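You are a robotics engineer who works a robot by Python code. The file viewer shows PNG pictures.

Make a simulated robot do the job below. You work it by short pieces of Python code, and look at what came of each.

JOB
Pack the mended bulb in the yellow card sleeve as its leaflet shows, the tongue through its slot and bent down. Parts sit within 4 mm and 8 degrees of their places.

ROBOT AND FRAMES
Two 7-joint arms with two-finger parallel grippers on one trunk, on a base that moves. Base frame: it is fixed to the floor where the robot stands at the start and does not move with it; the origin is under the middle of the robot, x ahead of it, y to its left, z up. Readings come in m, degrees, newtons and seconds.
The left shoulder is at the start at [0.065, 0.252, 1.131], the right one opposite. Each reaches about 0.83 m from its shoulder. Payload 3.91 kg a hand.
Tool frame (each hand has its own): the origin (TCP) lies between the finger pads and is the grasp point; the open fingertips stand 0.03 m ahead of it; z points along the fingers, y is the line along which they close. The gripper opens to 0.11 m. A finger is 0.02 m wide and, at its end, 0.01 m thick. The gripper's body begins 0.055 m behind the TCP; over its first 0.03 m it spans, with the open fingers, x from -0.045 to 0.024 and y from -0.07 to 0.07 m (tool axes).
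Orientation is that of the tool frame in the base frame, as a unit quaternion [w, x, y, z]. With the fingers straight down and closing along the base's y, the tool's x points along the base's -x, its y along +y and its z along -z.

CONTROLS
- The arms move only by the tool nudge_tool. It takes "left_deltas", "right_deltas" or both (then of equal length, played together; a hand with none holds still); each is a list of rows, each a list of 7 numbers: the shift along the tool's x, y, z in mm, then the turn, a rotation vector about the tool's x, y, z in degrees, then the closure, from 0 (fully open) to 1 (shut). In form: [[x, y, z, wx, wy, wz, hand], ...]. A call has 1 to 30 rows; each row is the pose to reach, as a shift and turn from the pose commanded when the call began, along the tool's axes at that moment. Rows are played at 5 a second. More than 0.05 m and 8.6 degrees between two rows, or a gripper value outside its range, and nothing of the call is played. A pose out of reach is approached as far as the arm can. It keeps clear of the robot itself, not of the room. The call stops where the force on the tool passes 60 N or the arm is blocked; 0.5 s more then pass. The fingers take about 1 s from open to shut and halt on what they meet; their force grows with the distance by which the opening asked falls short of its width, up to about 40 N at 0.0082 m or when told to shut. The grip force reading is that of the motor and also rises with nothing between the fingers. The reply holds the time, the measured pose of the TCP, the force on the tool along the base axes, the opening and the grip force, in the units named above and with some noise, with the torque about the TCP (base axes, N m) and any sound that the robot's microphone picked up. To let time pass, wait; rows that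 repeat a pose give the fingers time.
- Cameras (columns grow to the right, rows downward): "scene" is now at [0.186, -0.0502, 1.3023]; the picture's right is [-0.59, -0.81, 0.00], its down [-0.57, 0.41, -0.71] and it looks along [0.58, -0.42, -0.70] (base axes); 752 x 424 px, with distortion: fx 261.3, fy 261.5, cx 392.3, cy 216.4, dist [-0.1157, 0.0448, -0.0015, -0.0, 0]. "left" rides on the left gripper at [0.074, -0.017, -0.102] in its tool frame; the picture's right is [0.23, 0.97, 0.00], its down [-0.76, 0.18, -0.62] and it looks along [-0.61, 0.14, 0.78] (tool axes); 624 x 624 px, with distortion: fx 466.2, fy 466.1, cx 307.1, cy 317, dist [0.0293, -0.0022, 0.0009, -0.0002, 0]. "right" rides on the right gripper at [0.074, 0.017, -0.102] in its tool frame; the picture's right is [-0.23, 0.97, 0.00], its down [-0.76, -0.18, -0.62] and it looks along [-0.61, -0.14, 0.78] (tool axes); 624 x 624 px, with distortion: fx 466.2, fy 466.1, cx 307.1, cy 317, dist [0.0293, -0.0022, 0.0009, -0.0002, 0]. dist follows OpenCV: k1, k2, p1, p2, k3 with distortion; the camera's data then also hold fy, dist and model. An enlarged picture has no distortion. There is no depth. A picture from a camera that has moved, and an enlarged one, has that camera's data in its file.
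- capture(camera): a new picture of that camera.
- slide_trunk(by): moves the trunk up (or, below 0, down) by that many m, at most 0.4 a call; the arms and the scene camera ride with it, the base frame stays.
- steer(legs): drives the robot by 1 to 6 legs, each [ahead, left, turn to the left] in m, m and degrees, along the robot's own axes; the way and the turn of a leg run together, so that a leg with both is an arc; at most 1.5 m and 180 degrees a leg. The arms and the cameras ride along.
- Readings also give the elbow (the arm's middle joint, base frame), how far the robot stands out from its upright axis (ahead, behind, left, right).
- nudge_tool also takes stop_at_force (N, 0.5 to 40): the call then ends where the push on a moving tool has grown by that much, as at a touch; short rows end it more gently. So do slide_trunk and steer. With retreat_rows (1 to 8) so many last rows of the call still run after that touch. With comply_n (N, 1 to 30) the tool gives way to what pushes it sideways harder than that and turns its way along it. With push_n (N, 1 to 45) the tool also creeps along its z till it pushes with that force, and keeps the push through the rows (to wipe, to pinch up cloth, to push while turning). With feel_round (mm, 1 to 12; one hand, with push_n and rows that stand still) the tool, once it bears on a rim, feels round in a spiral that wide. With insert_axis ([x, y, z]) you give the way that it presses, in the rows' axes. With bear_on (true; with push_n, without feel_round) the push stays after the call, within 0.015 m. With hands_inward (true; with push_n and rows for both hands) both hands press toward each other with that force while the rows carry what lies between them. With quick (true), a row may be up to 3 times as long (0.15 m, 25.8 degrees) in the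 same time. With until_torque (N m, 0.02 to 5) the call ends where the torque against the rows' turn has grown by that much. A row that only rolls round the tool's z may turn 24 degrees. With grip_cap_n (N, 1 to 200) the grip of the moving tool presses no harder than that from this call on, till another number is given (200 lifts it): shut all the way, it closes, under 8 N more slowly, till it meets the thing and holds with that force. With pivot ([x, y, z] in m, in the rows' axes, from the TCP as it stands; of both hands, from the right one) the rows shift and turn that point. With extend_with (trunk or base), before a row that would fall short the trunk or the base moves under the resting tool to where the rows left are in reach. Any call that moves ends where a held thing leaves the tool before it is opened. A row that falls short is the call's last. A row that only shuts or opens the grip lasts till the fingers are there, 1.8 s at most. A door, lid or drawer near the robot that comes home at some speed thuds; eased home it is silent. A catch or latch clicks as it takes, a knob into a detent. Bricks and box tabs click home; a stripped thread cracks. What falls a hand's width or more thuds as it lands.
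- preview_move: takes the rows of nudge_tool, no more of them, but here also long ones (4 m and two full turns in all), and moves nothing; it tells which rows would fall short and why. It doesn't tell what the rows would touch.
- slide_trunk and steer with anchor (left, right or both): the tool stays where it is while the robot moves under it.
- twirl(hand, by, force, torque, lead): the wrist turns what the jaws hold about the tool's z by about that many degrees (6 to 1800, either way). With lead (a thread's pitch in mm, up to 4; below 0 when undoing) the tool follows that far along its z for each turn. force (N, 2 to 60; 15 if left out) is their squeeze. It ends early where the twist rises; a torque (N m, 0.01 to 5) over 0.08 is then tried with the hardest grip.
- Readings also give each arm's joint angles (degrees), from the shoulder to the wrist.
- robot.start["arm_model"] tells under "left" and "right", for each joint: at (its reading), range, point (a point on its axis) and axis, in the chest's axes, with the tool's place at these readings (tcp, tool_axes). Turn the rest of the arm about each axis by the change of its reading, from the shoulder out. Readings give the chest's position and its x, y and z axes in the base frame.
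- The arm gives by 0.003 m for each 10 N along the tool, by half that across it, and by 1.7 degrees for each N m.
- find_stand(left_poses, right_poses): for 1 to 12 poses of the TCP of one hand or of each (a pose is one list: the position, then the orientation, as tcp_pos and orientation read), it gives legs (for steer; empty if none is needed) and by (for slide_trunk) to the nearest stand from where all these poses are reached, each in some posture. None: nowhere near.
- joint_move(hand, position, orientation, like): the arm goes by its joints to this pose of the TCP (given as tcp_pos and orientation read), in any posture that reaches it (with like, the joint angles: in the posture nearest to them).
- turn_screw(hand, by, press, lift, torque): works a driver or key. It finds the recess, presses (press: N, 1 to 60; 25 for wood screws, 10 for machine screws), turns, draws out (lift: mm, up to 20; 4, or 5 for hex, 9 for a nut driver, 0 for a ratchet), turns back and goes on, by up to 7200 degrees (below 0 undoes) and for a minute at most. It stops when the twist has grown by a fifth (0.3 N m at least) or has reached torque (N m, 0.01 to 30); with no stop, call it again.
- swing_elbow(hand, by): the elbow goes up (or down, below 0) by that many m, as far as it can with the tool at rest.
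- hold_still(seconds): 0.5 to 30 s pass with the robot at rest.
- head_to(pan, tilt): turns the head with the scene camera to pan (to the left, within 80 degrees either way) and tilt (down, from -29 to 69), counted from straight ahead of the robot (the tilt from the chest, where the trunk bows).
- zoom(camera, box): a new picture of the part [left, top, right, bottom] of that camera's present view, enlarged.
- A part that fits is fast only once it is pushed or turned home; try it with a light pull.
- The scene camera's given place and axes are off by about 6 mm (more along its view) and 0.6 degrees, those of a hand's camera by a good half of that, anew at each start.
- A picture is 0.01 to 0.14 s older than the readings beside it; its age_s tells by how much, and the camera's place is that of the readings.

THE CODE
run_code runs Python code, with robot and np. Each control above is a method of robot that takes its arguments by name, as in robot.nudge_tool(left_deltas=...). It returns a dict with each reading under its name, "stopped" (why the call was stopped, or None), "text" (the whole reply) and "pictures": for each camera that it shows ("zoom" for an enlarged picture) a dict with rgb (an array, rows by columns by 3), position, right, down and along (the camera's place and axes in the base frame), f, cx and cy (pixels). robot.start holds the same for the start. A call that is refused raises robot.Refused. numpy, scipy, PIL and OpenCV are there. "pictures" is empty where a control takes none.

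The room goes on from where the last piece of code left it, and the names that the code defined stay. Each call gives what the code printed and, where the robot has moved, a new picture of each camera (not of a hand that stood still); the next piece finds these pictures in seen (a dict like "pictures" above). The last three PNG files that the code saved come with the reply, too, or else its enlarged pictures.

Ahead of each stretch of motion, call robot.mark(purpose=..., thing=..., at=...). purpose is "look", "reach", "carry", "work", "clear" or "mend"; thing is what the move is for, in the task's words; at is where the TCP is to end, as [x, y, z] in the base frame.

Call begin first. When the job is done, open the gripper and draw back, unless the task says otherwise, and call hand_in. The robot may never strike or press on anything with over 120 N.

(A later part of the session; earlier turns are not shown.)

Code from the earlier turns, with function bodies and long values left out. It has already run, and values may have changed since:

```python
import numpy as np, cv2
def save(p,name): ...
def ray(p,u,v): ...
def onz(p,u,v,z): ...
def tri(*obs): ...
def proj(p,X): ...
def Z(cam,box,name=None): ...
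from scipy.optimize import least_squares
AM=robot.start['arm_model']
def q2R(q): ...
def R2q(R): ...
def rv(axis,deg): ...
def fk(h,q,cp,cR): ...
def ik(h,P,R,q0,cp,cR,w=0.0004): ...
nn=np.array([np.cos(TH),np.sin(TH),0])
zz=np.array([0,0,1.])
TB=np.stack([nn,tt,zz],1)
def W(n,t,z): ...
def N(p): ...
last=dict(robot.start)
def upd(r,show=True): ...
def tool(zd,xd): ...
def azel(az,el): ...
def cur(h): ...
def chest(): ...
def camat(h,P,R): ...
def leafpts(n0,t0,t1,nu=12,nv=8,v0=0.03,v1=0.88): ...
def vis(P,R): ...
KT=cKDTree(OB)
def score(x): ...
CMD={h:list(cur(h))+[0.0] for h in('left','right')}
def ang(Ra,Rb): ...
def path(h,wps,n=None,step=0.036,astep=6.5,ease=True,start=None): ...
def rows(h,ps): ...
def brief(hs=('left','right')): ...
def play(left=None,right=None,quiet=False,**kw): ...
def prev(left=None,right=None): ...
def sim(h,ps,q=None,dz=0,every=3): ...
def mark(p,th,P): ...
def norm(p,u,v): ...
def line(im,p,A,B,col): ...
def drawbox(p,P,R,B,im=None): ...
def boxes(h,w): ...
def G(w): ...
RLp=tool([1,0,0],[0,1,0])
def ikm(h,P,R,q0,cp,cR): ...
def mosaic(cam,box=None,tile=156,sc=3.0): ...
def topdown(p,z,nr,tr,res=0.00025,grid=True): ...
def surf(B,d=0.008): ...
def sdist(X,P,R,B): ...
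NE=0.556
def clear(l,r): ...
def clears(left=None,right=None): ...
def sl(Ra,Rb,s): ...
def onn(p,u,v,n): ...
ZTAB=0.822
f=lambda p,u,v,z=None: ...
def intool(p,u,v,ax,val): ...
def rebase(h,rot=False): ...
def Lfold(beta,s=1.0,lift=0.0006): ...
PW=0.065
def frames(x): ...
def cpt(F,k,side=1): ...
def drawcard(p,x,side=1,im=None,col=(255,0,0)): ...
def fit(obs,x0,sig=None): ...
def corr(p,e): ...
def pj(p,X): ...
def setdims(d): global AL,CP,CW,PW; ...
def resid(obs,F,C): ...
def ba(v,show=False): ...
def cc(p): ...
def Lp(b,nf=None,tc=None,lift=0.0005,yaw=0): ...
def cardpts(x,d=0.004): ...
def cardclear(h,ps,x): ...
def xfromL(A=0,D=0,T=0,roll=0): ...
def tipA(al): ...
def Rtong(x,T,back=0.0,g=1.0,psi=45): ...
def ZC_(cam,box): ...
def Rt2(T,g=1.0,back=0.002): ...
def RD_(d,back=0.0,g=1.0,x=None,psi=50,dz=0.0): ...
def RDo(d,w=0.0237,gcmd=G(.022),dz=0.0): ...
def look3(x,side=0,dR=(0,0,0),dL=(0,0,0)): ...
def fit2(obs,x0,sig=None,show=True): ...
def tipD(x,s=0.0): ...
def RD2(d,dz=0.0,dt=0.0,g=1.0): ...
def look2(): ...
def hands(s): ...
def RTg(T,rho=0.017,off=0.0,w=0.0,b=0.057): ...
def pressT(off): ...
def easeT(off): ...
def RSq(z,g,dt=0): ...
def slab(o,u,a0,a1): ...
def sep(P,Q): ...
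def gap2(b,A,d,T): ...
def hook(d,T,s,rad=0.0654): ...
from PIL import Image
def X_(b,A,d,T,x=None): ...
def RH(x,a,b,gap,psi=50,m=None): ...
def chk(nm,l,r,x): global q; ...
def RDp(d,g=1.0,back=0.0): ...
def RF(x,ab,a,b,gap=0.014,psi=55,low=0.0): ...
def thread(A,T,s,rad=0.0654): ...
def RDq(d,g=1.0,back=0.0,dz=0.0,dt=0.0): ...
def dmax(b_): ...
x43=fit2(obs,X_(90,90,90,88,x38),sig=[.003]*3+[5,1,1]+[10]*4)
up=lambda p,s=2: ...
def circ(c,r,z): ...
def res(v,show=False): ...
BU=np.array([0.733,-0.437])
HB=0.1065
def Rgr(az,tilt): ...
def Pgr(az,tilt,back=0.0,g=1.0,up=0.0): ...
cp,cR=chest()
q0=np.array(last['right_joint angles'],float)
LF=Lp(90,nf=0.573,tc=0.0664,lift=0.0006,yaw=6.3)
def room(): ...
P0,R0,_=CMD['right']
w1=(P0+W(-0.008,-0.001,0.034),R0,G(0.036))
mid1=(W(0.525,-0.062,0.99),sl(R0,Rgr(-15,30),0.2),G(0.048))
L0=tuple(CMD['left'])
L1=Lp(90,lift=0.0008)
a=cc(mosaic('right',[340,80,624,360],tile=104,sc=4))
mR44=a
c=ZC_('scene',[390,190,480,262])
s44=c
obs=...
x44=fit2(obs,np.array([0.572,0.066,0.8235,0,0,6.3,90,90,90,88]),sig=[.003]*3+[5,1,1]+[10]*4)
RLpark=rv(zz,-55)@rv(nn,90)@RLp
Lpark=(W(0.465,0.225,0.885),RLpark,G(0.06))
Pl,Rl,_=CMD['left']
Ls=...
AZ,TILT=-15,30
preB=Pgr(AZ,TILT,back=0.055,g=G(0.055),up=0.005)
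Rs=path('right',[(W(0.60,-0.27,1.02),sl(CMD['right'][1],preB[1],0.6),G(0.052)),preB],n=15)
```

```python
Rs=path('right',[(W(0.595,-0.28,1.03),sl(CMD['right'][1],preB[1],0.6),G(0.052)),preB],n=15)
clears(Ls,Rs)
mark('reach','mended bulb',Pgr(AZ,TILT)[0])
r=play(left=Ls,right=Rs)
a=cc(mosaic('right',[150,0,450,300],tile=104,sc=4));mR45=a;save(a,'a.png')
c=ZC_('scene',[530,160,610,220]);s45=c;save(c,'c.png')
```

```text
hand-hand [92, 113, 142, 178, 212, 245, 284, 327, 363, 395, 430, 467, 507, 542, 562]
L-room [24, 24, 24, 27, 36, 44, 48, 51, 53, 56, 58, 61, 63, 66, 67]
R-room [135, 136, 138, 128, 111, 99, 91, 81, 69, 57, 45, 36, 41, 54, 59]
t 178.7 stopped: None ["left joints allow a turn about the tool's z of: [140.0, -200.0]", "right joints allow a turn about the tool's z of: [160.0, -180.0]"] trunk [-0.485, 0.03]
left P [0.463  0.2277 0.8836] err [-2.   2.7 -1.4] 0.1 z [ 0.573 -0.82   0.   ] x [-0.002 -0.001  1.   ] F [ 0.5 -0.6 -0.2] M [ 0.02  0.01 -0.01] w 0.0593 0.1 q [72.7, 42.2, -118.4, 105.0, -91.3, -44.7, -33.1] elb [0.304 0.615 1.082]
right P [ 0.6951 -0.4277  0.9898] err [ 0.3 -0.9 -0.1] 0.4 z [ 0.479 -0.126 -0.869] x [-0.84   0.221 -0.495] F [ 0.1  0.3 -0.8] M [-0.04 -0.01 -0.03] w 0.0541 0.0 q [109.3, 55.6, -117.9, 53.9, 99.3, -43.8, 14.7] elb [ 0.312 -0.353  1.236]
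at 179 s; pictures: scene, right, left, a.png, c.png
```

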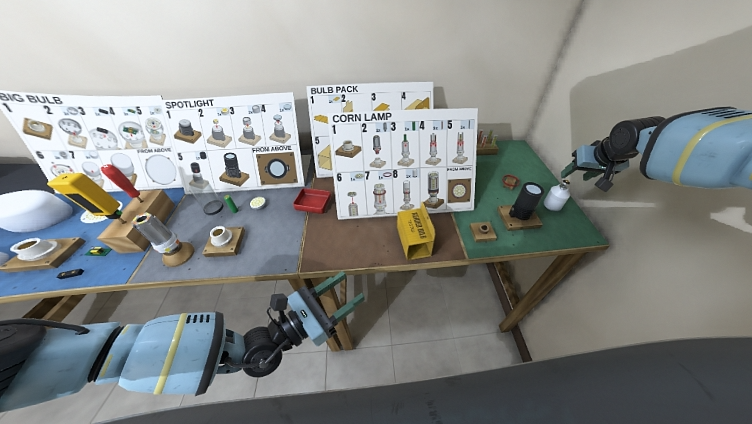

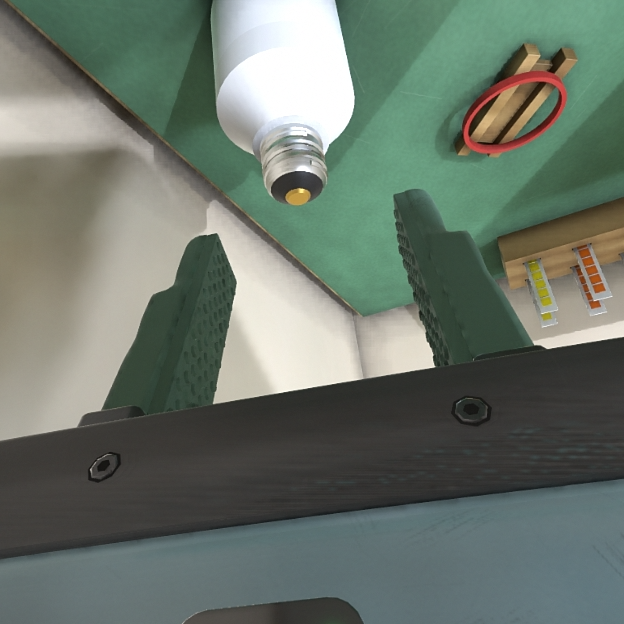

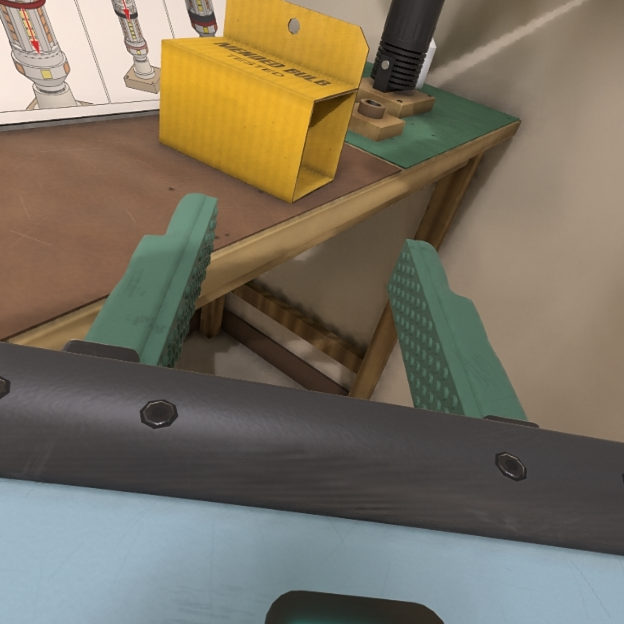

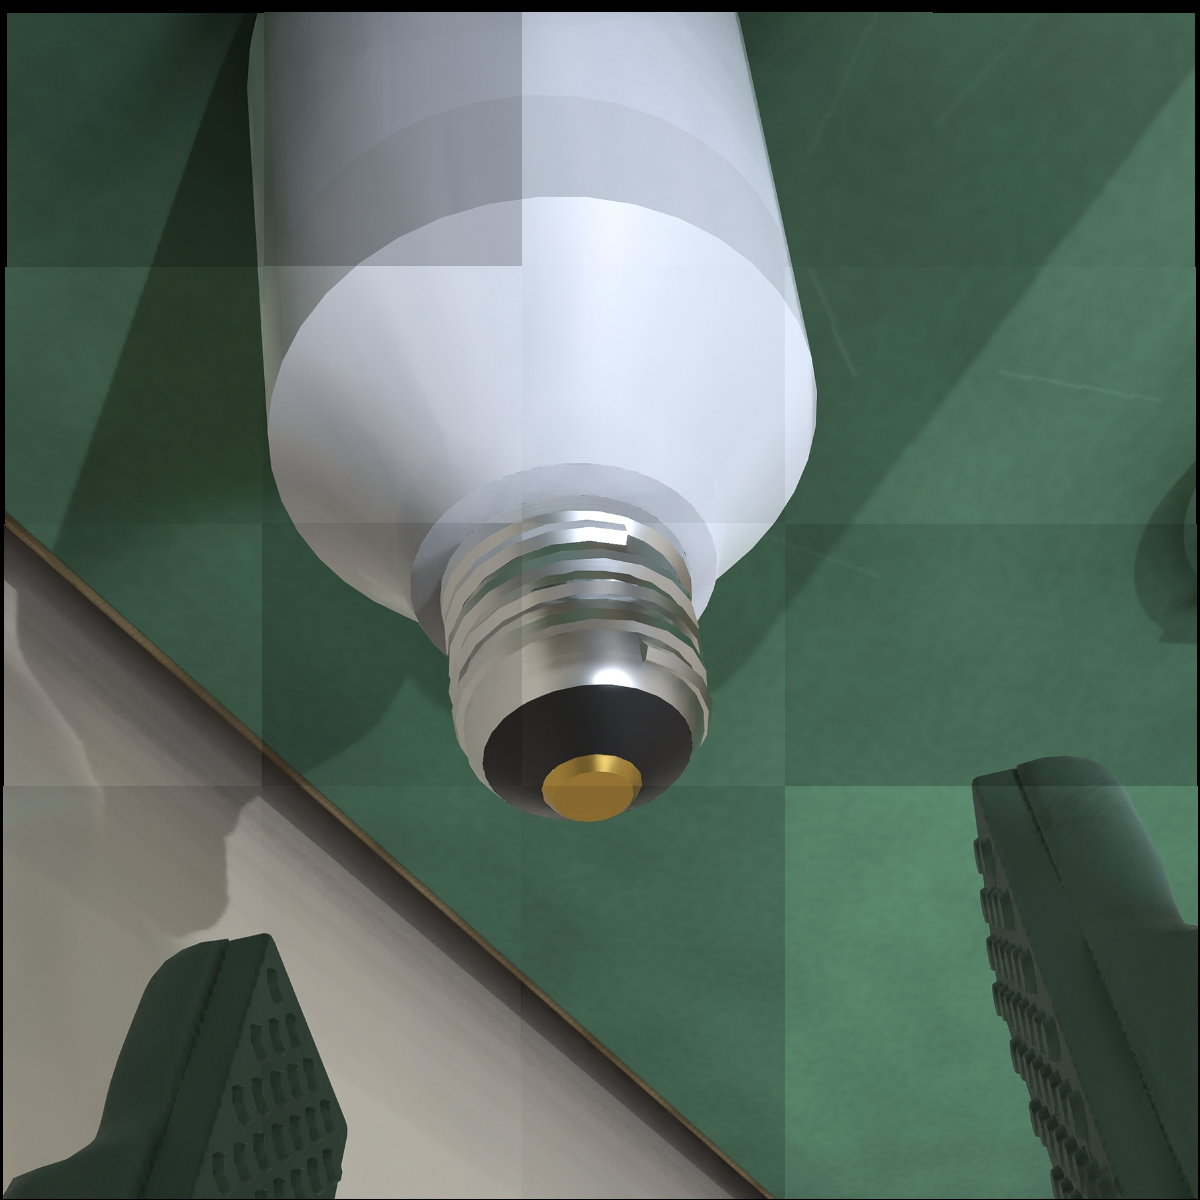

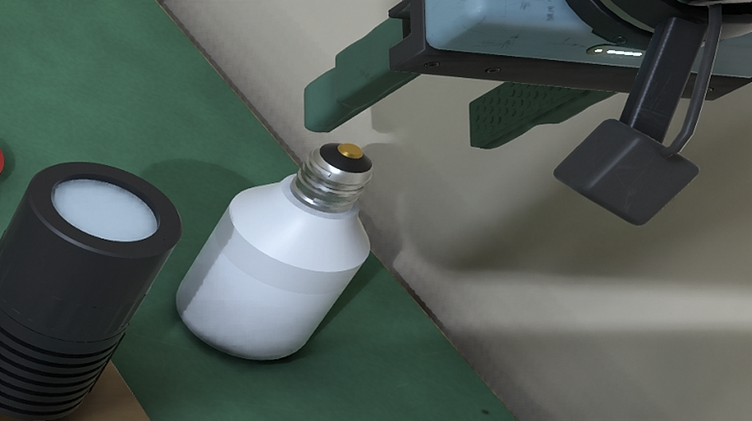

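```python
X,e=tri((mR45,593,797),(s45,350,149));print('tip',N(X),e)
OR=dict(sh=[(268,420),(300,322),(400,236),(560,196),(700,227),(790,320),(817,400),(790,510),(720,578),(300,537),(400,614)],nk=[(411,585),(450,510),(570,463),(680,503),(717,570)],bk=[(483,760),(520,706),(600,684),(670,704),(693,745),(510,805)],gd=[(542,790),(595,754),(642,780)])
def circfit(p,pts,r,x0):
    def f(v):
        C=pj(p,circ(v[:2],r,v[2])).astype(np.float32);return [cv2.pointPolygonTest(C,tuple(map(float,u)),True) for u in pts]
    s=least_squares(f,x0,diff_step=1e-4,x_scale=0.001);return s.x,np.round(s.fun,1)
for r_ in(0.029,0.0295,0.03): print(r_,circfit(mR45,OR['sh'],r_,[0.733,-0.437,0.883]))
print(circfit(mR45,OR['nk'],0.016,[0.733,-0.437,0.902]));print(circfit(mR45,OR['bk'],0.0105,[0.733,-0.437,0.924]))
P,R=cur('right');im=drawbox(s45,P,R,boxes('right',0.0541)[:6:3]);Image.fromarray(cv2.resize(im,None,fx=2,fy=2)).save('c.png')
```

```text
tip [ 0.7387 -0.4452  0.9229] [0.0001, 0.0001]
0.029 (array([ 0.7278, -0.441 ,  0.8864]), array([ 1.3, -1.8, -0.2, -0.7, -1.7,  5.4,  0.2, -4.6, -0.3,  0.3,  1.6]))
0.0295 (array([ 0.7302, -0.442 ,  0.8837]), array([ 1.3, -1.8, -0.2, -0.7, -1.7,  5.4,  0.2, -4.6, -0.3,  0.3,  1.6]))
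0.03 (array([ 0.7326, -0.4429,  0.881 ]), array([ 1.3, -1.8, -0.2, -0.7, -1.7,  5.4,  0.2, -4.6, -0.3,  0.3,  1.6]))
(array([ 0.7316, -0.4425,  0.9014]), array([ 0.7, -0. , -2.7,  3.6, -1.9]))
(array([ 0.7304, -0.4418,  0.9244]), array([ 0.5, -0.3, -0.3,  0.3, -0.1, -0.4]))
at 179 s; pictures: c.png
```

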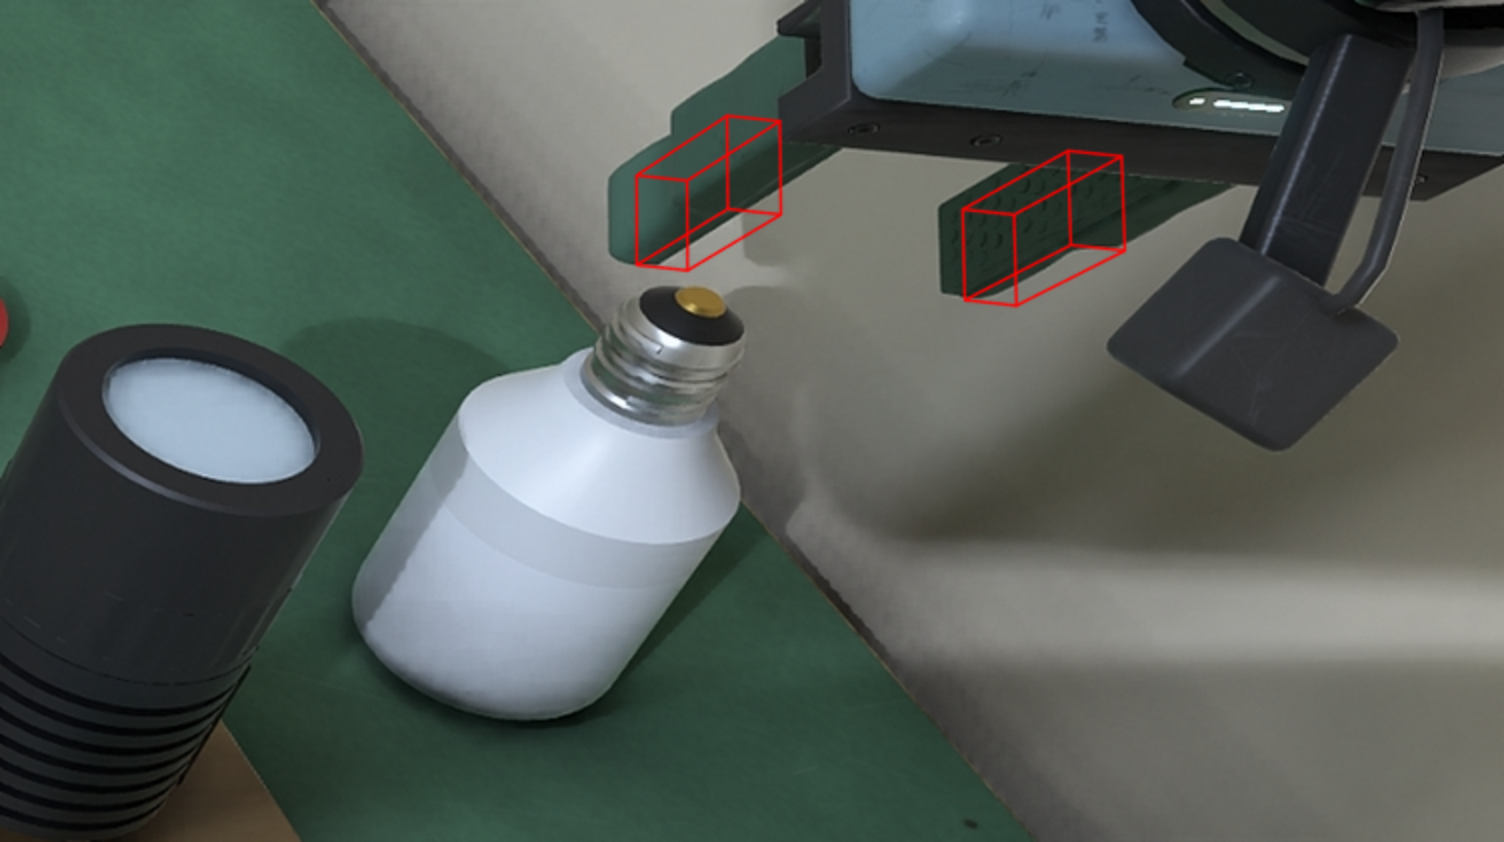

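```python
print(N(tri((mR45,593,797),(s45,363,151.5))[0]))
BU=np.array([0.7312,-0.442])
gB=Pgr(AZ,TILT,g=G(0.040),up=0.0005)
Rs=path('right',[gB],n=5)+[(gB[0],gB[1],1.0)]
clears(None,Rs)
mark('reach','mended bulb',gB[0])
r=play(right=Rs,grip_cap_n=28)
a=cc(mosaic('right',[160,0,440,320],tile=104,sc=3.5));mR46=a;save(a,'a.png')
c=ZC_('scene',[530,160,610,220]);s46=c;save(c,'c.png')
b=cc(mosaic('left',[140,0,400,220],tile=104,sc=4.5));mL46=b;save(b,'b.png')
s46s=ZC_('scene',[380,200,460,266])
```

```text
[ 0.729  -0.4413  0.9302]
hand-hand [562, 563, 564, 565, 566, 566]
L-room [67, 67, 67, 67, 67, 67]
R-room [58, 55, 52, 49, 47, 47]
t 180.9 stopped: None ["right joints allow a turn about the tool's z of: [180.0, -170.0]"] trunk [-0.485, 0.03]
right P [ 0.7215 -0.4384  0.9369] err [ 1.9  0.5 -0.9] 0.5 z [ 0.481 -0.129 -0.867] x [-0.84   0.216 -0.498] F [-0.7 -0.1 -0.4] M [ 0.   -0.01 -0.05] w 0.0248 27.1 q [95.6, 44.2, -108.8, 29.2, 109.9, -42.9, -2.0] elb [ 0.352 -0.303  1.183]
at 181 s; pictures: scene, right, left, a.png, c.png, b.png
```

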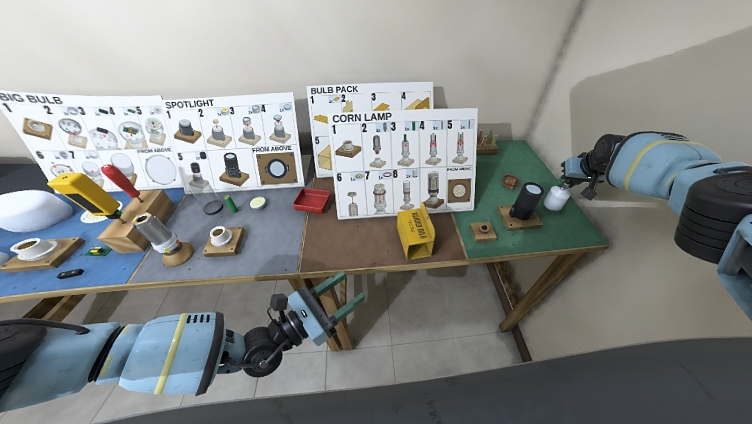

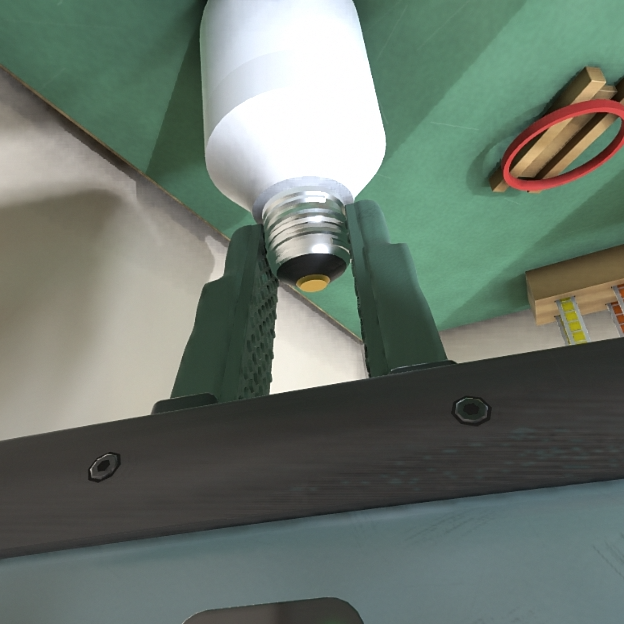

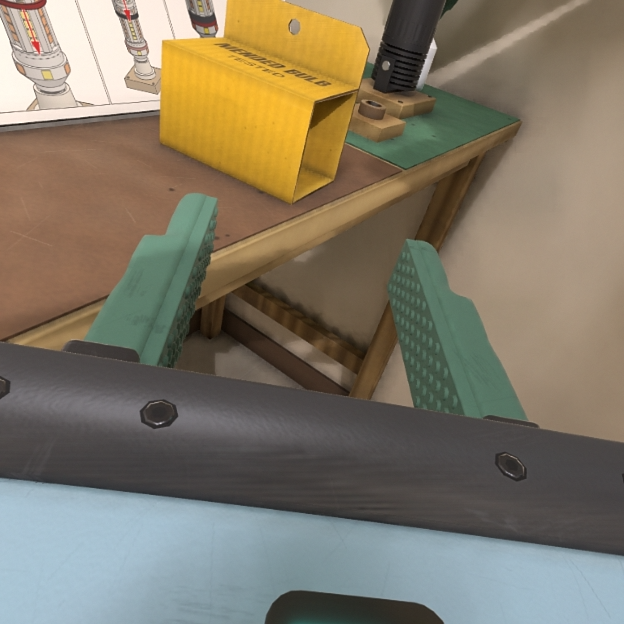

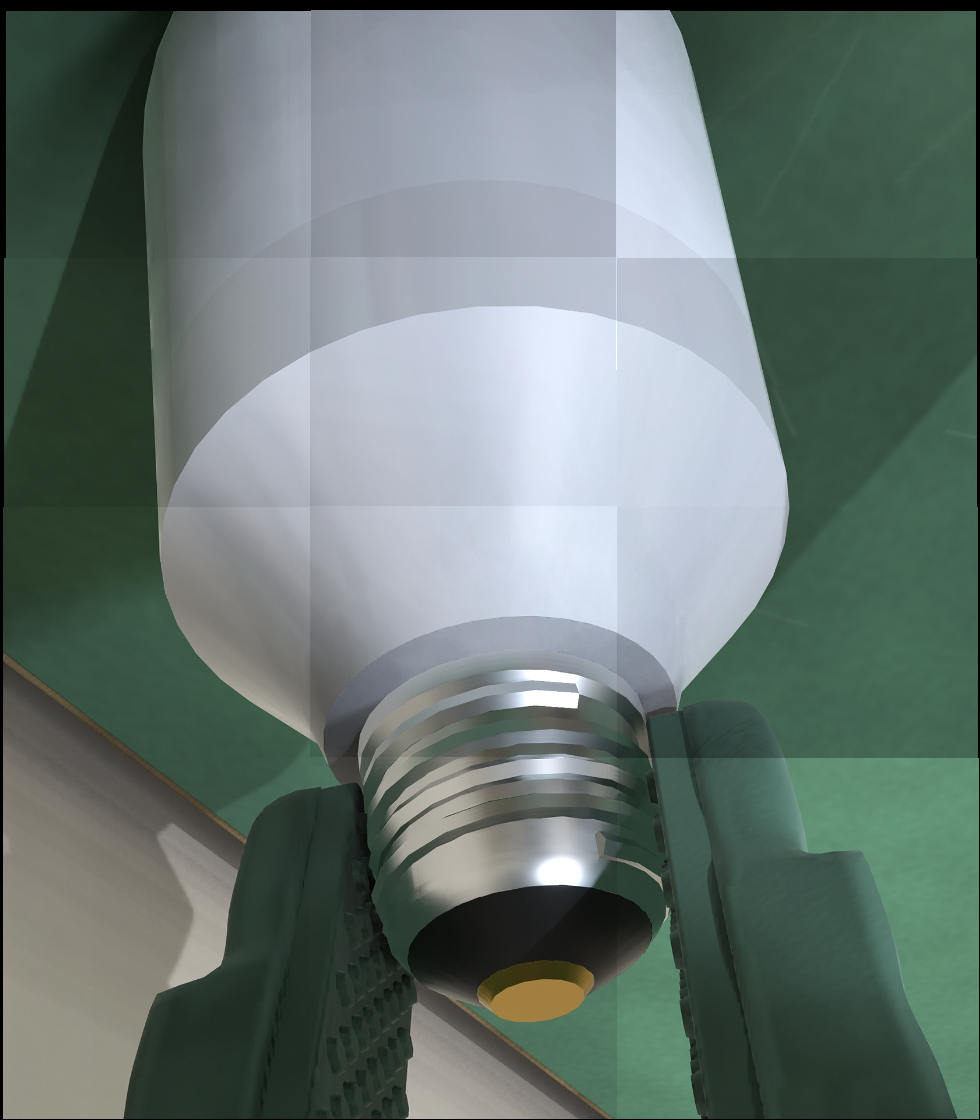

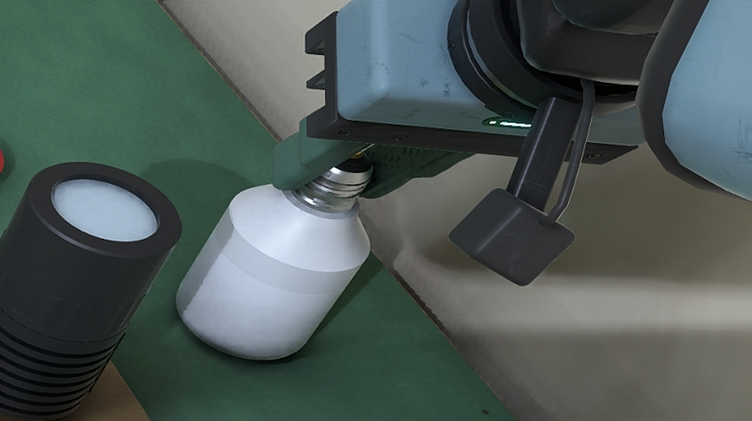

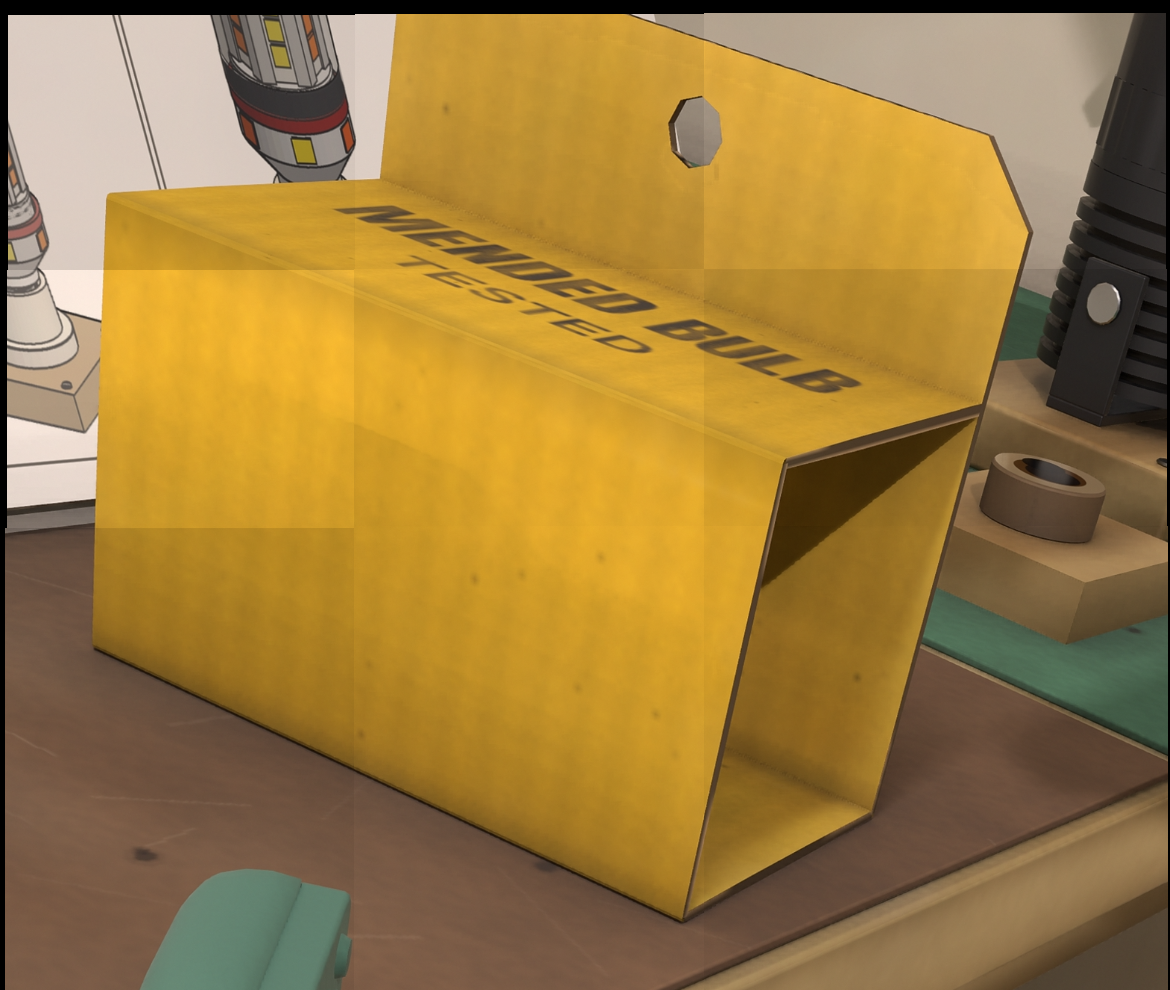

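```python
print('tip',N(tri((mR45,593,797),(mR46,537,1001))[0]),tri((mR45,593,797),(mR46,537,1001))[1])
O46=dict(sh=[(161,530),(175,483),(222,415),(310,352),(420,314),(510,306),(640,328),(732,383),(780,452),(789,505),(775,573),(165,592)],nk=[(325,740),(345,690),(420,637),(520,616),(610,637),(672,690)],bk=[(408,965),(430,922),(480,895),(540,885),(610,896),(652,930)])
for k,r_,z_ in(('sh',0.0295,0.883),('sh',0.03,0.883),('nk',0.016,0.902),('bk',0.0105,0.924)): print(k,circfit(mR46,O46[k],r_,[0.731,-0.442,z_]))
obsL46=[(mL46,'c1f',(786,463),0),(mL46,'c2f',(684,917),0),(mL46,'c3f',(872,815),0),(mL46,'af',(981,404),-1),(mL46,'ab',(381,179),-1),(mL46,'c1b',(107,194),-1),(mL46,'c2b',(93,648),-1),(mL46,'fr',(1028,233),1),(mL46,'fr2',(989,136),1)]
x46=fit2(obsL46,np.array([0.572,0.066,0.8228,0,0,6.3,90,90,90,86]),sig=[.003,.003,.0005,.2,.2,2]+[10]*4)
Pg,Rg=cur('right')
tipT=Rg.T@(W(0.7312,-0.442,0.9285)-Pg);tipT[1]=0;axT=Rg.T@np.array([0,0,-1.]);axT[1]=0;axT/=np.linalg.norm(axT);print(tipT,axT)
def mouth(x):
    o,R=frames(x)['C'];return TB@(o+R@[0,-PW/2,PW/2]),TB@R
def Pins(x,depth,dz=0.0,dy=0.0,g=1.0,pitch=0.0,yaw=0.0):
    """depth of the cap's tip inside the front face"""
    c,Rc=mouth(x);Rc=rv(zz,yaw)@Rc;tl=np.degrees(np.arctan2(axT[0],axT[2]))+pitch
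    z=Rc@[np.cos(np.radians(tl)),0,-np.sin(np.radians(tl))];xx=Rc@[np.sin(np.radians(tl)),0,np.cos(np.radians(tl))]
    R=np.stack([xx,np.cross(z,xx),z],1)
    return (c+Rc@[depth,dy,dz]-R@tipT,R,g)
def bulbpts(ps):
    e1=np.array([0,1.,0]);e2=np.cross(axT,e1);t_=np.linspace(0,2*np.pi,24)
    L=[tipT+axT*s_+r_*(np.outer(np.cos(t_),e1)+np.outer(np.sin(t_),e2)) for s_,r_ in((0.005,.013),(.026,.016),(.045,.03),(.07,.03),(.1,.03),(.1065,.024))]
    return ps[0]+np.vstack(L)@ps[1].T
def bclear(ps):
    X=bulbpts(ps);L=CMD['left'];Cc=np.vstack(list(cardpts(x46).values()))
    return [int(1000*v) for v in(min(sdist(X,np.zeros(3),TB,room()),KT.query(N(X))[0].min()),sdist(X,L[0],L[1],boxes('left',0.06)),np.linalg.norm(X[:,None]-Cc[None],axis=2).min())]
preI=Pins(x46,-0.122,dz=0.001);print(N(preI[0]),ang(Rg,preI[1]))
Pc,Rc_,_=CMD['right']
Rs=path('right',[(Pc+W(-0.025,0.006,0.035),Rc_,1.0),(W(0.57,-0.37,0.99),sl(Rc_,preI[1],0.2),1.0),(W(0.475,-0.19,0.96),sl(Rc_,preI[1],0.58),1.0),(preI[0]+W(-0.012,-0.025,0.018),sl(Rc_,preI[1],0.94),1.0),preI],n=28,astep=7.5)
clears(None,Rs);print([bclear(ps) for ps in Rs]);prev(None,Rs);sim('right',Rs)
print(max(ang(a_[1],b_[1]) for a_,b_ in zip(Rs,Rs[1:])),max(np.linalg.norm(a_[0]-b_[0]) for a_,b_ in zip(Rs,Rs[1:])))
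```

```text
tip [ 0.7338 -0.4427  0.9267] [0.0005, 0.0005]
sh (array([ 0.7295, -0.4407,  0.883 ]), array([-0.3,  0.1,  0. ,  0.2, -0.3,  0.2, -0.1,  0.3, -0.5,  0.2,  0.1,
        0.1]))
sh (array([ 0.7315, -0.4415,  0.8812]), array([-0.3,  0.1,  0. ,  0.2, -0.3,  0.2, -0.1,  0.3, -0.5,  0.2,  0.1,
        0.1]))
nk (array([ 0.7312, -0.4413,  0.9008]), array([ 0.1,  0.6, -0.8, -2.3,  3.3, -1.1]))
bk (array([ 0.7301, -0.4408,  0.9238]), array([ 0.3,  0.6, -1.8, -1. ,  2.6, -0.9]))
fit [0.5723 0.0672 0.8229] [-0.   0.1  6.4 89.5 89.2 90.4 86. ] res [-0.3  0.5  0.3 -0.4 -0.4 -0.1  0.3 -0.1  0.   0.2  0.1 -0.5 -0.2  0.2
  0.3  0.2 -0.2  0. ]
[-0.0047  0.      0.0124] [0.4983 0.     0.867 ]
[0.4464 0.0203 0.8669] 165.32354030230158
hand-hand [565, 563, 553, 537, 519, 500, 482, 465, 450, 436, 423, 410, 395, 380, 365, 351, 337, 321, 297, 273, 249, 227, 205, 183, 162, 140, 122, 112]
L-room [67, 67, 67, 67, 67, 67, 67, 67, 67, 67, 67, 67, 67, 67, 67, 67, 67, 67, 67, 67, 67, 67, 67, 67, 67, 67, 67, 67]
R-room [49, 53, 58, 66, 70, 72, 79, 89, 101, 113, 123, 130, 129, 129, 128, 128, 127, 128, 128, 127, 127, 125, 123, 119, 113, 103, 93, 87]
[[13, 645, 422], [34, 635, 416], [48, 613, 399], [42, 588, 379], [28, 561, 357], [28, 533, 336], [40, 506, 313], [49, 480, 290], [48, 456, 269], [48, 432, 248], [50, 410, 228], [52, 388, 207], [54, 366, 186], [56, 346, 166], [58, 325, 146], [59, 305, 127], [59, 284, 108], [59, 264, 92], [59, 245, 77], [58, 226, 65], [56, 208, 56], [53, 192, 49], [48, 178, 43], [42, 166, 39], [34, 154, 33], [22, 142, 26], [11, 134, 20], [5, 131, 17]]
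right hand would fall short: row 26, 27, 28 (row 26: the arm would meet the robot's body; short by 0.01 m and 3.0 degrees; another posture of the arm reaches the last pose; with extend_with the robot looks for a place from which the rows are in reach)
0 [ 100.   49. -112.   39.  106.  -42.    5.] 0.0 0.0 elb [ 0.34 -0.33  1.2 ] wr [ 0.62 -0.41  1.11]
3 [ 113.   66. -117.   70.   93.  -46.   32.] 0.0 0.0 elb [ 0.26 -0.39  1.24] wr [ 0.56 -0.4   1.16]
6 [ 117.   80. -117.   94.   84.  -46.   61.] 0.0 0.0 elb [ 0.18 -0.42  1.24] wr [ 0.48 -0.38  1.16]
9 [ 116.   88. -118.  109.   77.  -43.   87.] 0.0 0.0 elb [ 0.14 -0.43  1.22] wr [ 0.42 -0.34  1.14]
12 [ 114.   91. -120.  120.   66.  -37.  119.] 0.0 0.0 elb [ 0.12 -0.43  1.22] wr [ 0.39 -0.3   1.12]
15 [ 110.   89. -123.  129.   41.  -34.  163.] 0.0 0.0 elb [ 0.14 -0.43  1.22] wr [ 0.36 -0.25  1.1 ]
18 [  0.  63. -10. 137.  28. -51. 171.] 0.0 0.0 elb [ 0.09 -0.39  1.07] wr [ 0.32 -0.19  1.07]
21 [ -5.  32. -10. 140.  11. -60. 171.] 0.0 0.0 elb [ 0.03 -0.27  0.95] wr [ 0.29 -0.12  1.04]
24 [-11.   5. -12. 136.  -4. -53. 171.] 0.0 0.0 elb [-0.02 -0.12  0.92] wr [ 0.27 -0.05  1.  ]
27 [-13. -14. -11. 127. -10. -41. 171.] 0.0 0.0 elb [-0.02 -0.01  0.93] wr [0.28 0.   0.96]
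6.539001454701535 0.029991391933561994
at 181 s; pictures: scene
```

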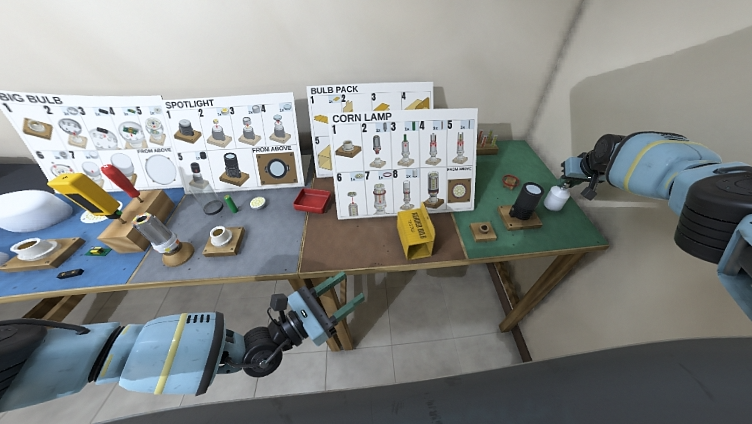

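```python
tipT=Rg.T@(W(0.7305,-0.4412,0.928)-Pg);tipT[1]=0;print(tipT)
preI=Pins(x46,-0.122,dz=0.001)
def Rc2(s,roll): 
    return Rgr(AZ+(6.4-AZ)*s,TILT+(60-TILT)*s)@rv([0,0,1],roll)
wp=[(Pc+W(-0.028,0.006,0.036),Rc2(0.02,-3),1.0),(W(0.575,-0.375,1.0),Rc2(0.25,-38),1.0),(W(0.48,-0.20,0.965),Rc2(0.62,-105),1.0),(preI[0]+W(-0.008,-0.028,0.02),Rc2(0.95,-169),1.0),preI]
Rs=path('right',wp,n=28,astep=7.5,step=0.04)
clears(None,Rs);print([bclear(ps) for ps in Rs]);prev(None,Rs);sim('right',Rs)
print(max(ang(a_[1],b_[1]) for a_,b_ in zip(Rs,Rs[1:])),max(np.linalg.norm(a_[0]-b_[0]) for a_,b_ in zip(Rs,Rs[1:])))
fin=Pins(x46,0.004,g=G(0.025));print(cardclear('right',fin,x46),clear(tuple(CMD['left']),fin))
```

```text
[-0.0037  0.      0.0124]
hand-hand [566, 568, 570, 558, 545, 528, 508, 489, 472, 456, 442, 429, 415, 397, 378, 361, 339, 315, 293, 271, 244, 218, 195, 174, 157, 140, 123, 113]
L-room [67, 67, 67, 67, 67, 67, 67, 67, 67, 67, 67, 67, 67, 67, 67, 67, 67, 67, 67, 67, 67, 67, 67, 67, 67, 67, 67, 67]
R-room [50, 55, 66, 73, 79, 77, 80, 88, 95, 103, 112, 120, 128, 133, 132, 130, 129, 128, 127, 127, 125, 124, 121, 117, 110, 101, 92, 87]
[[15, 643, 421], [40, 632, 416], [58, 620, 412], [63, 606, 402], [59, 591, 391], [59, 575, 378], [61, 559, 365], [59, 544, 353], [58, 528, 340], [57, 510, 325], [57, 491, 309], [58, 471, 293], [59, 452, 275], [60, 431, 258], [60, 410, 237], [60, 388, 216], [60, 365, 195], [59, 343, 175], [59, 319, 155], [58, 296, 135], [55, 272, 113], [51, 249, 88], [46, 224, 63], [40, 199, 42], [31, 176, 28], [20, 154, 23], [10, 139, 19], [5, 131, 17]]
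right hand would fall short: row 26, 27, 28 (row 26: the arm would meet the robot's body; short by 0.001 m and 17.0 degrees; another posture of the arm reaches the last pose; with extend_with the robot looks for a place from which the rows are in reach)
0 [ 101.   51. -112.   42.  104.  -42.    6.] 0.0 0.0 elb [ 0.33 -0.33  1.21] wr [ 0.62 -0.41  1.12]
3 [ 115.   70. -118.   79.   81.  -43.   11.] 0.0 0.0 elb [ 0.24 -0.4   1.24] wr [ 0.54 -0.39  1.16]
6 [ 118.   82. -119.  101.   64.  -43.    4.] 0.0 0.0 elb [ 0.17 -0.42  1.23] wr [ 0.46 -0.36  1.15]
9 [ 117.   88. -121.  116.   46.  -45.   -1.] 0.0 0.0 elb [ 0.14 -0.43  1.22] wr [ 0.41 -0.31  1.13]
12 [ 114.   88. -124.  127.   29.  -47.   -7.] 0.0 0.0 elb [ 0.14 -0.43  1.22] wr [ 0.37 -0.26  1.11]
15 [ 111.   84. -127.  135.   15.  -52.  -14.] 0.0 0.0 elb [ 0.16 -0.42  1.22] wr [ 0.34 -0.21  1.1 ]
18 [ 105.   72. -131.  140.   -1.  -65.  -19.] 0.0 0.0 elb [ 0.22 -0.4   1.21] wr [ 0.31 -0.15  1.07]
21 [  98.   55. -134.  141.  -10.  -81.  -28.] 0.0 0.0 elb [ 0.3  -0.35  1.19] wr [ 0.29 -0.09  1.04]
24 [  93.   38. -137.  135.  -12.  -91.  -40.] 0.0 0.0 elb [ 0.36 -0.28  1.16] wr [ 0.28 -0.03  1.  ]
27 [  92.   26. -139.  126.  -10.  -92.  -50.] 0.0 0.0 elb [ 0.39 -0.22  1.14] wr [0.28 0.   0.96]
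7.626230800950278 0.03312542565802164
{'C': 18, 'B': 5, 'A': 12, 'T': 19, 'D': 5} [93 67 19]
at 181 s; pictures: scene
```

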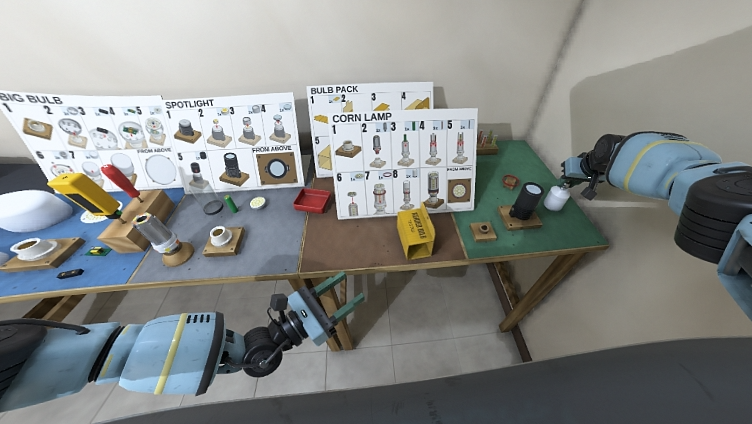

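```python
def Pins(x,depth,dz=0.0,dy=0.0,g=1.0,pitch=0.0,yaw=0.0,roll=None):
    """depth of the cap's tip inside the front face; the bulb's axis (axT in the tool) lies along the sleeve"""
    roll=ROLL if roll is None else roll
    c,Rc=mouth(x);Rb_=Rc@rv([0,0,1],yaw)@rv([0,1,0],pitch)@rv([1,0,0],roll)
    yT=np.array([0,1.,0])-axT*axT[1];yT/=np.linalg.norm(yT);MT=np.stack([axT,-yT,np.cross(axT,-yT)],1)
    R=Rb_@MT.T
    return (c+Rc@[depth+0.08,dy,dz]-R@(tipT+0.08*axT),R,g)
def carry(roll):
    pI=Pins(x46,-0.120,dz=0.001,roll=roll);z=N(pI[1][:,2]);az=np.degrees(np.arctan2(z[1],z[0]));tl=90+np.degrees(np.arcsin(z[2]))
    M=Rgr(az,tl).T@pI[1];ro=np.degrees(np.arctan2(M[1,0],M[0,0]));ro=ro-360 if ro>0 else ro
    f=lambda s,u:Rgr(AZ+(az-AZ)*s,TILT+(tl-TILT)*s)@rv([0,0,1],ro*u)
    wp=[(Pc+W(-0.028,0.006,0.036),f(0.02,0.017),1.0),(W(0.575,-0.375,0.995),f(0.25,0.21),1.0),(W(0.485,-0.20,0.955),f(0.62,0.58),1.0),(pI[0]+W(-0.008,-0.028,0.018),f(0.95,0.94),1.0),pI]
    return path('right',wp,n=26,astep=7.5,step=0.04),(az,tl,ro)
for ROLL in(20,30,40):
    Rs,inf=carry(ROLL);fin=Pins(x46,0.004,g=G(0.025));print(ROLL,np.round(inf),cardclear('right',fin,x46),clear(tuple(CMD['left']),fin),cardclear('right',(fin[0],fin[1],G(.032)),x46))
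    prev(None,Rs+[Pins(x46,-0.06),fin])
```

```text
20 [  18.   62. -157.] {'C': 12, 'B': 7, 'A': 5, 'T': 23, 'D': 1} [109  67  12] {'C': 10, 'B': 4, 'A': 4, 'T': 22, 'D': -2}
right hand would fall short: row 26, 27, 28 (row 26: the arm would meet the robot's body; short by 0.0 m and 11.0 degrees; another posture of the arm reaches the last pose; with extend_with the robot looks for a place from which the rows are in reach)
30 [  22.   64. -146.] {'C': 9, 'B': 6, 'A': 2, 'T': 26, 'D': -1} [117  67  10] {'C': 8, 'B': 3, 'A': 1, 'T': 26, 'D': -1}
every row is in reach
40 [  27.   67. -136.] {'C': 7, 'B': 7, 'A': 2, 'T': 30, 'D': 0} [126  67   8] {'C': 5, 'B': 4, 'A': -1, 'T': 30, 'D': -1}
every row is in reach
at 181 s; pictures: scene
```

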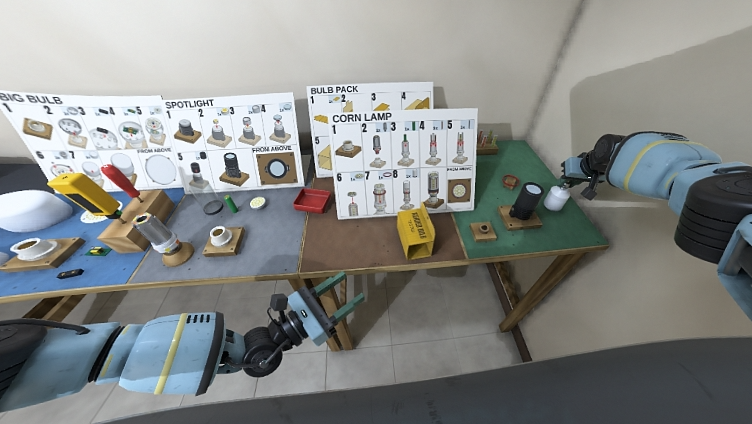

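```python
ROLL=30;Rs,inf=carry(30)
prev(None,Rs+[Pins(x46,-0.095,roll=20),Pins(x46,-0.07,roll=9),Pins(x46,-0.045,roll=0),Pins(x46,0.004,roll=0)])
clears(None,Rs);print([bclear(ps) for ps in Rs]);sim('right',Rs,every=5)
print(max(ang(a_[1],b_[1]) for a_,b_ in zip(Rs,Rs[1:])),max(np.linalg.norm(a_[0]-b_[0]) for a_,b_ in zip(Rs,Rs[1:])))
fin=Pins(x46,0.004,g=G(0.03),roll=90);print(cardclear('right',fin,x46),clear(tuple(CMD['left']),fin))
```

```text
right hand would fall short: row 27, 28, 29, 30 (row 27: the arm would meet the robot's body; short by 0.001 m and 11.0 degrees; another posture of the arm reaches the last pose; with extend_with the robot looks for a place from which the rows are in reach)
hand-hand [566, 567, 570, 558, 543, 526, 504, 484, 465, 448, 431, 416, 402, 383, 363, 343, 323, 299, 276, 255, 235, 210, 186, 164, 146, 138]
L-room [67, 67, 67, 67, 67, 67, 67, 67, 67, 67, 67, 67, 67, 67, 67, 67, 67, 67, 67, 67, 67, 67, 67, 67, 67, 67]
R-room [50, 55, 65, 73, 76, 74, 79, 88, 95, 104, 113, 120, 122, 120, 119, 118, 118, 118, 117, 117, 115, 111, 106, 97, 88, 83]
[[15, 643, 421], [39, 632, 416], [56, 619, 411], [61, 604, 400], [56, 587, 387], [56, 569, 373], [55, 551, 358], [52, 534, 343], [49, 516, 328], [48, 497, 311], [47, 476, 293], [46, 454, 273], [46, 432, 252], [45, 409, 231], [44, 385, 208], [43, 361, 186], [43, 336, 164], [42, 312, 144], [42, 287, 121], [40, 261, 96], [37, 234, 70], [33, 208, 46], [26, 182, 28], [18, 158, 22], [9, 140, 17], [4, 131, 15]]
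0 [ 100.   51. -112.   42.  104.  -41.    6.] 0.0 0.0 elb [ 0.33 -0.33  1.2 ] wr [ 0.62 -0.41  1.12]
5 [ 116.   80. -118.   95.   70.  -40.    8.] 0.0 0.0 elb [ 0.18 -0.42  1.23] wr [ 0.48 -0.37  1.15]
10 [ 113.   90. -122.  120.   36.  -37.    3.] 0.0 0.0 elb [ 0.13 -0.43  1.22] wr [ 0.38 -0.3   1.11]
15 [ 106.   84. -128.  133.    3.  -42.   -0.] 0.0 0.0 elb [ 0.16 -0.42  1.21] wr [ 0.33 -0.21  1.07]
20 [  92.   63. -133.  137.  -25.  -64.  -10.] 0.0 0.0 elb [ 0.26 -0.38  1.18] wr [ 0.28 -0.12  1.01]
25 [  87.   40. -136.  126.  -31.  -73.  -28.] 0.0 0.0 elb [ 0.35 -0.29  1.13] wr [ 0.29 -0.05  0.95]
7.401638583886811 0.032314588165344035
{'C': 3, 'B': 18, 'A': 4, 'T': 33, 'D': 11} [158  67  -2]
at 181 s; pictures: scene
```

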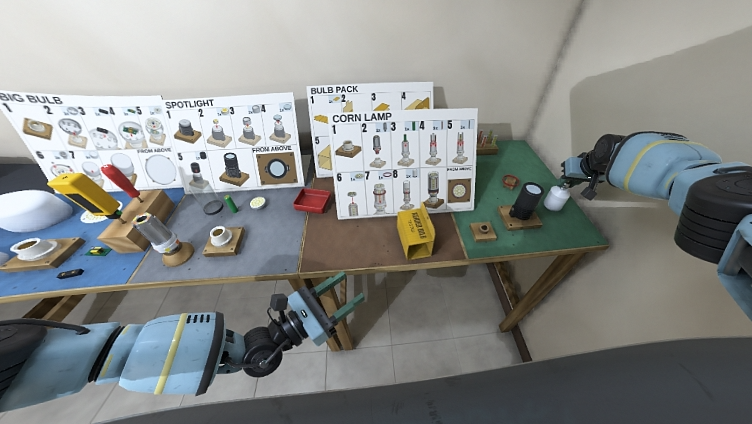

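```python
ROLL=0
cp,cR=chest()
lift=path('right',[(Pc+W(-0.028,0.006,0.036),Rc2(0.02,-3),1.0),(W(0.585,-0.38,1.005),Rc2(0.22,-30),1.0)],n=7)
print([bclear(ps) for ps in lift]);qa=sim('right',lift,every=9)
preI=Pins(x46,-0.135,dz=0.002)
qb,e,mg,j=ikm('right',preI[0],preI[1],np.array([45,35,-75,122,-10,-60,-100.]),cp,cR);print(np.round(qb),e,mg,j)
qb2=ik('right',preI[0],preI[1],np.array([40,25,-78,122,-15,-62,-105.]),cp,cR)[0];print(np.round(qb2))
for qq in(qb,qb2):
  for s_ in np.linspace(0,1,11):
    q=qa+(qq-qa)*s_;P,R,pts=fk('right',q,cp,cR);ps=(P,R,0.77)
    print(round(s_,1),np.round(N(P),3),'dome',np.round(N(P+R@(tipT+0.1065*axT)),3),'elb',np.round(N(pts[3]),2),bclear(ps),clear(tuple(CMD['left']),ps))
  sim('right',[Pins(x46,d_) for d_ in np.linspace(-0.135,0.004,8)],q=qq,every=7)
```

```text
[[14, 643, 421], [38, 632, 416], [56, 619, 411], [60, 603, 400], [55, 586, 386], [55, 571, 374], [57, 563, 367]]
0 [ 100.   50. -112.   42.  104.  -42.    5.] 0.0 0.0 elb [ 0.33 -0.33  1.2 ] wr [ 0.62 -0.41  1.12]
6 [ 118.   81. -119.   98.   67.  -44.   10.] 0.0 0.0 elb [ 0.18 -0.42  1.24] wr [ 0.47 -0.36  1.16]
[  25.   40.  -65.  128.  -31.  -71. -107.] 3.5455575462648005e-05 15.804141431921153 4
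[  33.   42.  -75.  128.  -30.  -75. -100.]
0.0 [ 0.585 -0.38   1.005] dome [ 0.608 -0.409  0.895] elb [ 0.18 -0.42  1.24] [57, 563, 367] [518  67  73]
0.1 [ 0.587 -0.343  0.974] dome [ 0.615 -0.393  0.873] elb [ 0.2  -0.41  1.23] [36, 534, 338] [470  67  50]
0.2 [ 0.586 -0.301  0.942] dome [ 0.626 -0.363  0.853] elb [ 0.23 -0.4   1.21] [14, 492, 295] [429  67  39]
0.3 [ 0.58  -0.254  0.911] dome [ 0.637 -0.318  0.834] elb [ 0.24 -0.39  1.19] [-7, 446, 248] [385  67  47]
0.4 [ 0.569 -0.204  0.884] dome [ 0.643 -0.261  0.817] elb [ 0.26 -0.38  1.16] [-14, 394, 196] [333  67  17]
0.5 [ 0.552 -0.152  0.862] dome [ 0.642 -0.197  0.804] elb [ 0.26 -0.37  1.13] [-17, 340, 143] [274  67   4]
0.6 [ 0.53  -0.102  0.847] dome [ 0.631 -0.13   0.799] elb [ 0.26 -0.35  1.09] [-14, 285, 86] [218  67   6]
0.7 [ 0.505 -0.057  0.841] dome [ 0.614 -0.069  0.802] elb [ 0.25 -0.34  1.06] [-14, 235, 38] [171  67  21]
0.8 [ 0.48  -0.02   0.843] dome [ 0.592 -0.019  0.815] elb [ 0.23 -0.32  1.02] [-13, 191, 1] [140  67  48]
0.9 [0.456 0.006 0.853] dome [0.569 0.016 0.834] elb [ 0.2  -0.31  0.99] [-11, 151, 7] [123  67  71]
1.0 [0.433 0.019 0.867] dome [0.548 0.032 0.857] elb [ 0.16 -0.29  0.97] [14, 128, 29] [120  67  98]
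0 [  25.   40.  -65.  128.  -31.  -71. -106.] 0.0 0.0 elb [ 0.16 -0.29  0.97] wr [0.27 0.   0.96]
7 [  40.   31.  -61.  107.  -16.  -61. -112.] 0.0 0.0 elb [ 0.24 -0.24  0.97] wr [0.41 0.02 0.96]
0.0 [ 0.585 -0.38   1.005] dome [ 0.608 -0.409  0.895] elb [ 0.18 -0.42  1.24] [57, 563, 367] [518  67  73]
0.1 [ 0.585 -0.347  0.974] dome [ 0.611 -0.397  0.873] elb [ 0.2  -0.41  1.23] [38, 537, 341] [472  67  54]
0.2 [ 0.582 -0.309  0.943] dome [ 0.619 -0.373  0.853] elb [ 0.22 -0.4   1.21] [15, 499, 304] [434  67  43]
0.3 [ 0.576 -0.267  0.913] dome [ 0.629 -0.335  0.836] elb [ 0.24 -0.4   1.19] [-5, 458, 262] [392  67  50]
0.4 [ 0.566 -0.221  0.886] dome [ 0.636 -0.285  0.82 ] elb [ 0.25 -0.38  1.17] [-14, 411, 215] [346  67  26]
0.5 [ 0.55  -0.173  0.865] dome [ 0.637 -0.225  0.808] elb [ 0.26 -0.37  1.14] [-14, 360, 165] [288  67   7]
0.6 [ 0.531 -0.124  0.849] dome [ 0.63  -0.161  0.801] elb [ 0.26 -0.36  1.11] [-14, 308, 113] [234  67   6]
0.7 [ 0.507 -0.078  0.842] dome [ 0.615 -0.097  0.803] elb [ 0.26 -0.35  1.08] [-14, 256, 61] [188  67  19]
0.8 [ 0.482 -0.037  0.843] dome [ 0.594 -0.041  0.814] elb [ 0.24 -0.33  1.04] [-13, 209, 15] [152  67  44]
0.9 [ 0.457 -0.004  0.852] dome [0.571 0.003 0.833] elb [ 0.22 -0.31  1.01] [-13, 162, 6] [130  67  70]
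1.0 [0.433 0.019 0.867] dome [0.548 0.032 0.858] elb [ 0.19 -0.3   0.98] [14, 128, 29] [120  67  98]
0 [  33.   42.  -75.  128.  -30.  -75. -100.] 0.0 0.0 elb [ 0.19 -0.3   0.98] wr [0.27 0.   0.96]
7 [  47.   34.  -70.  107.  -15.  -63. -105.] 0.0 0.0 elb [ 0.27 -0.26  0.99] wr [0.41 0.02 0.96]
at 181 s; pictures: none, as the robot has not moved
```

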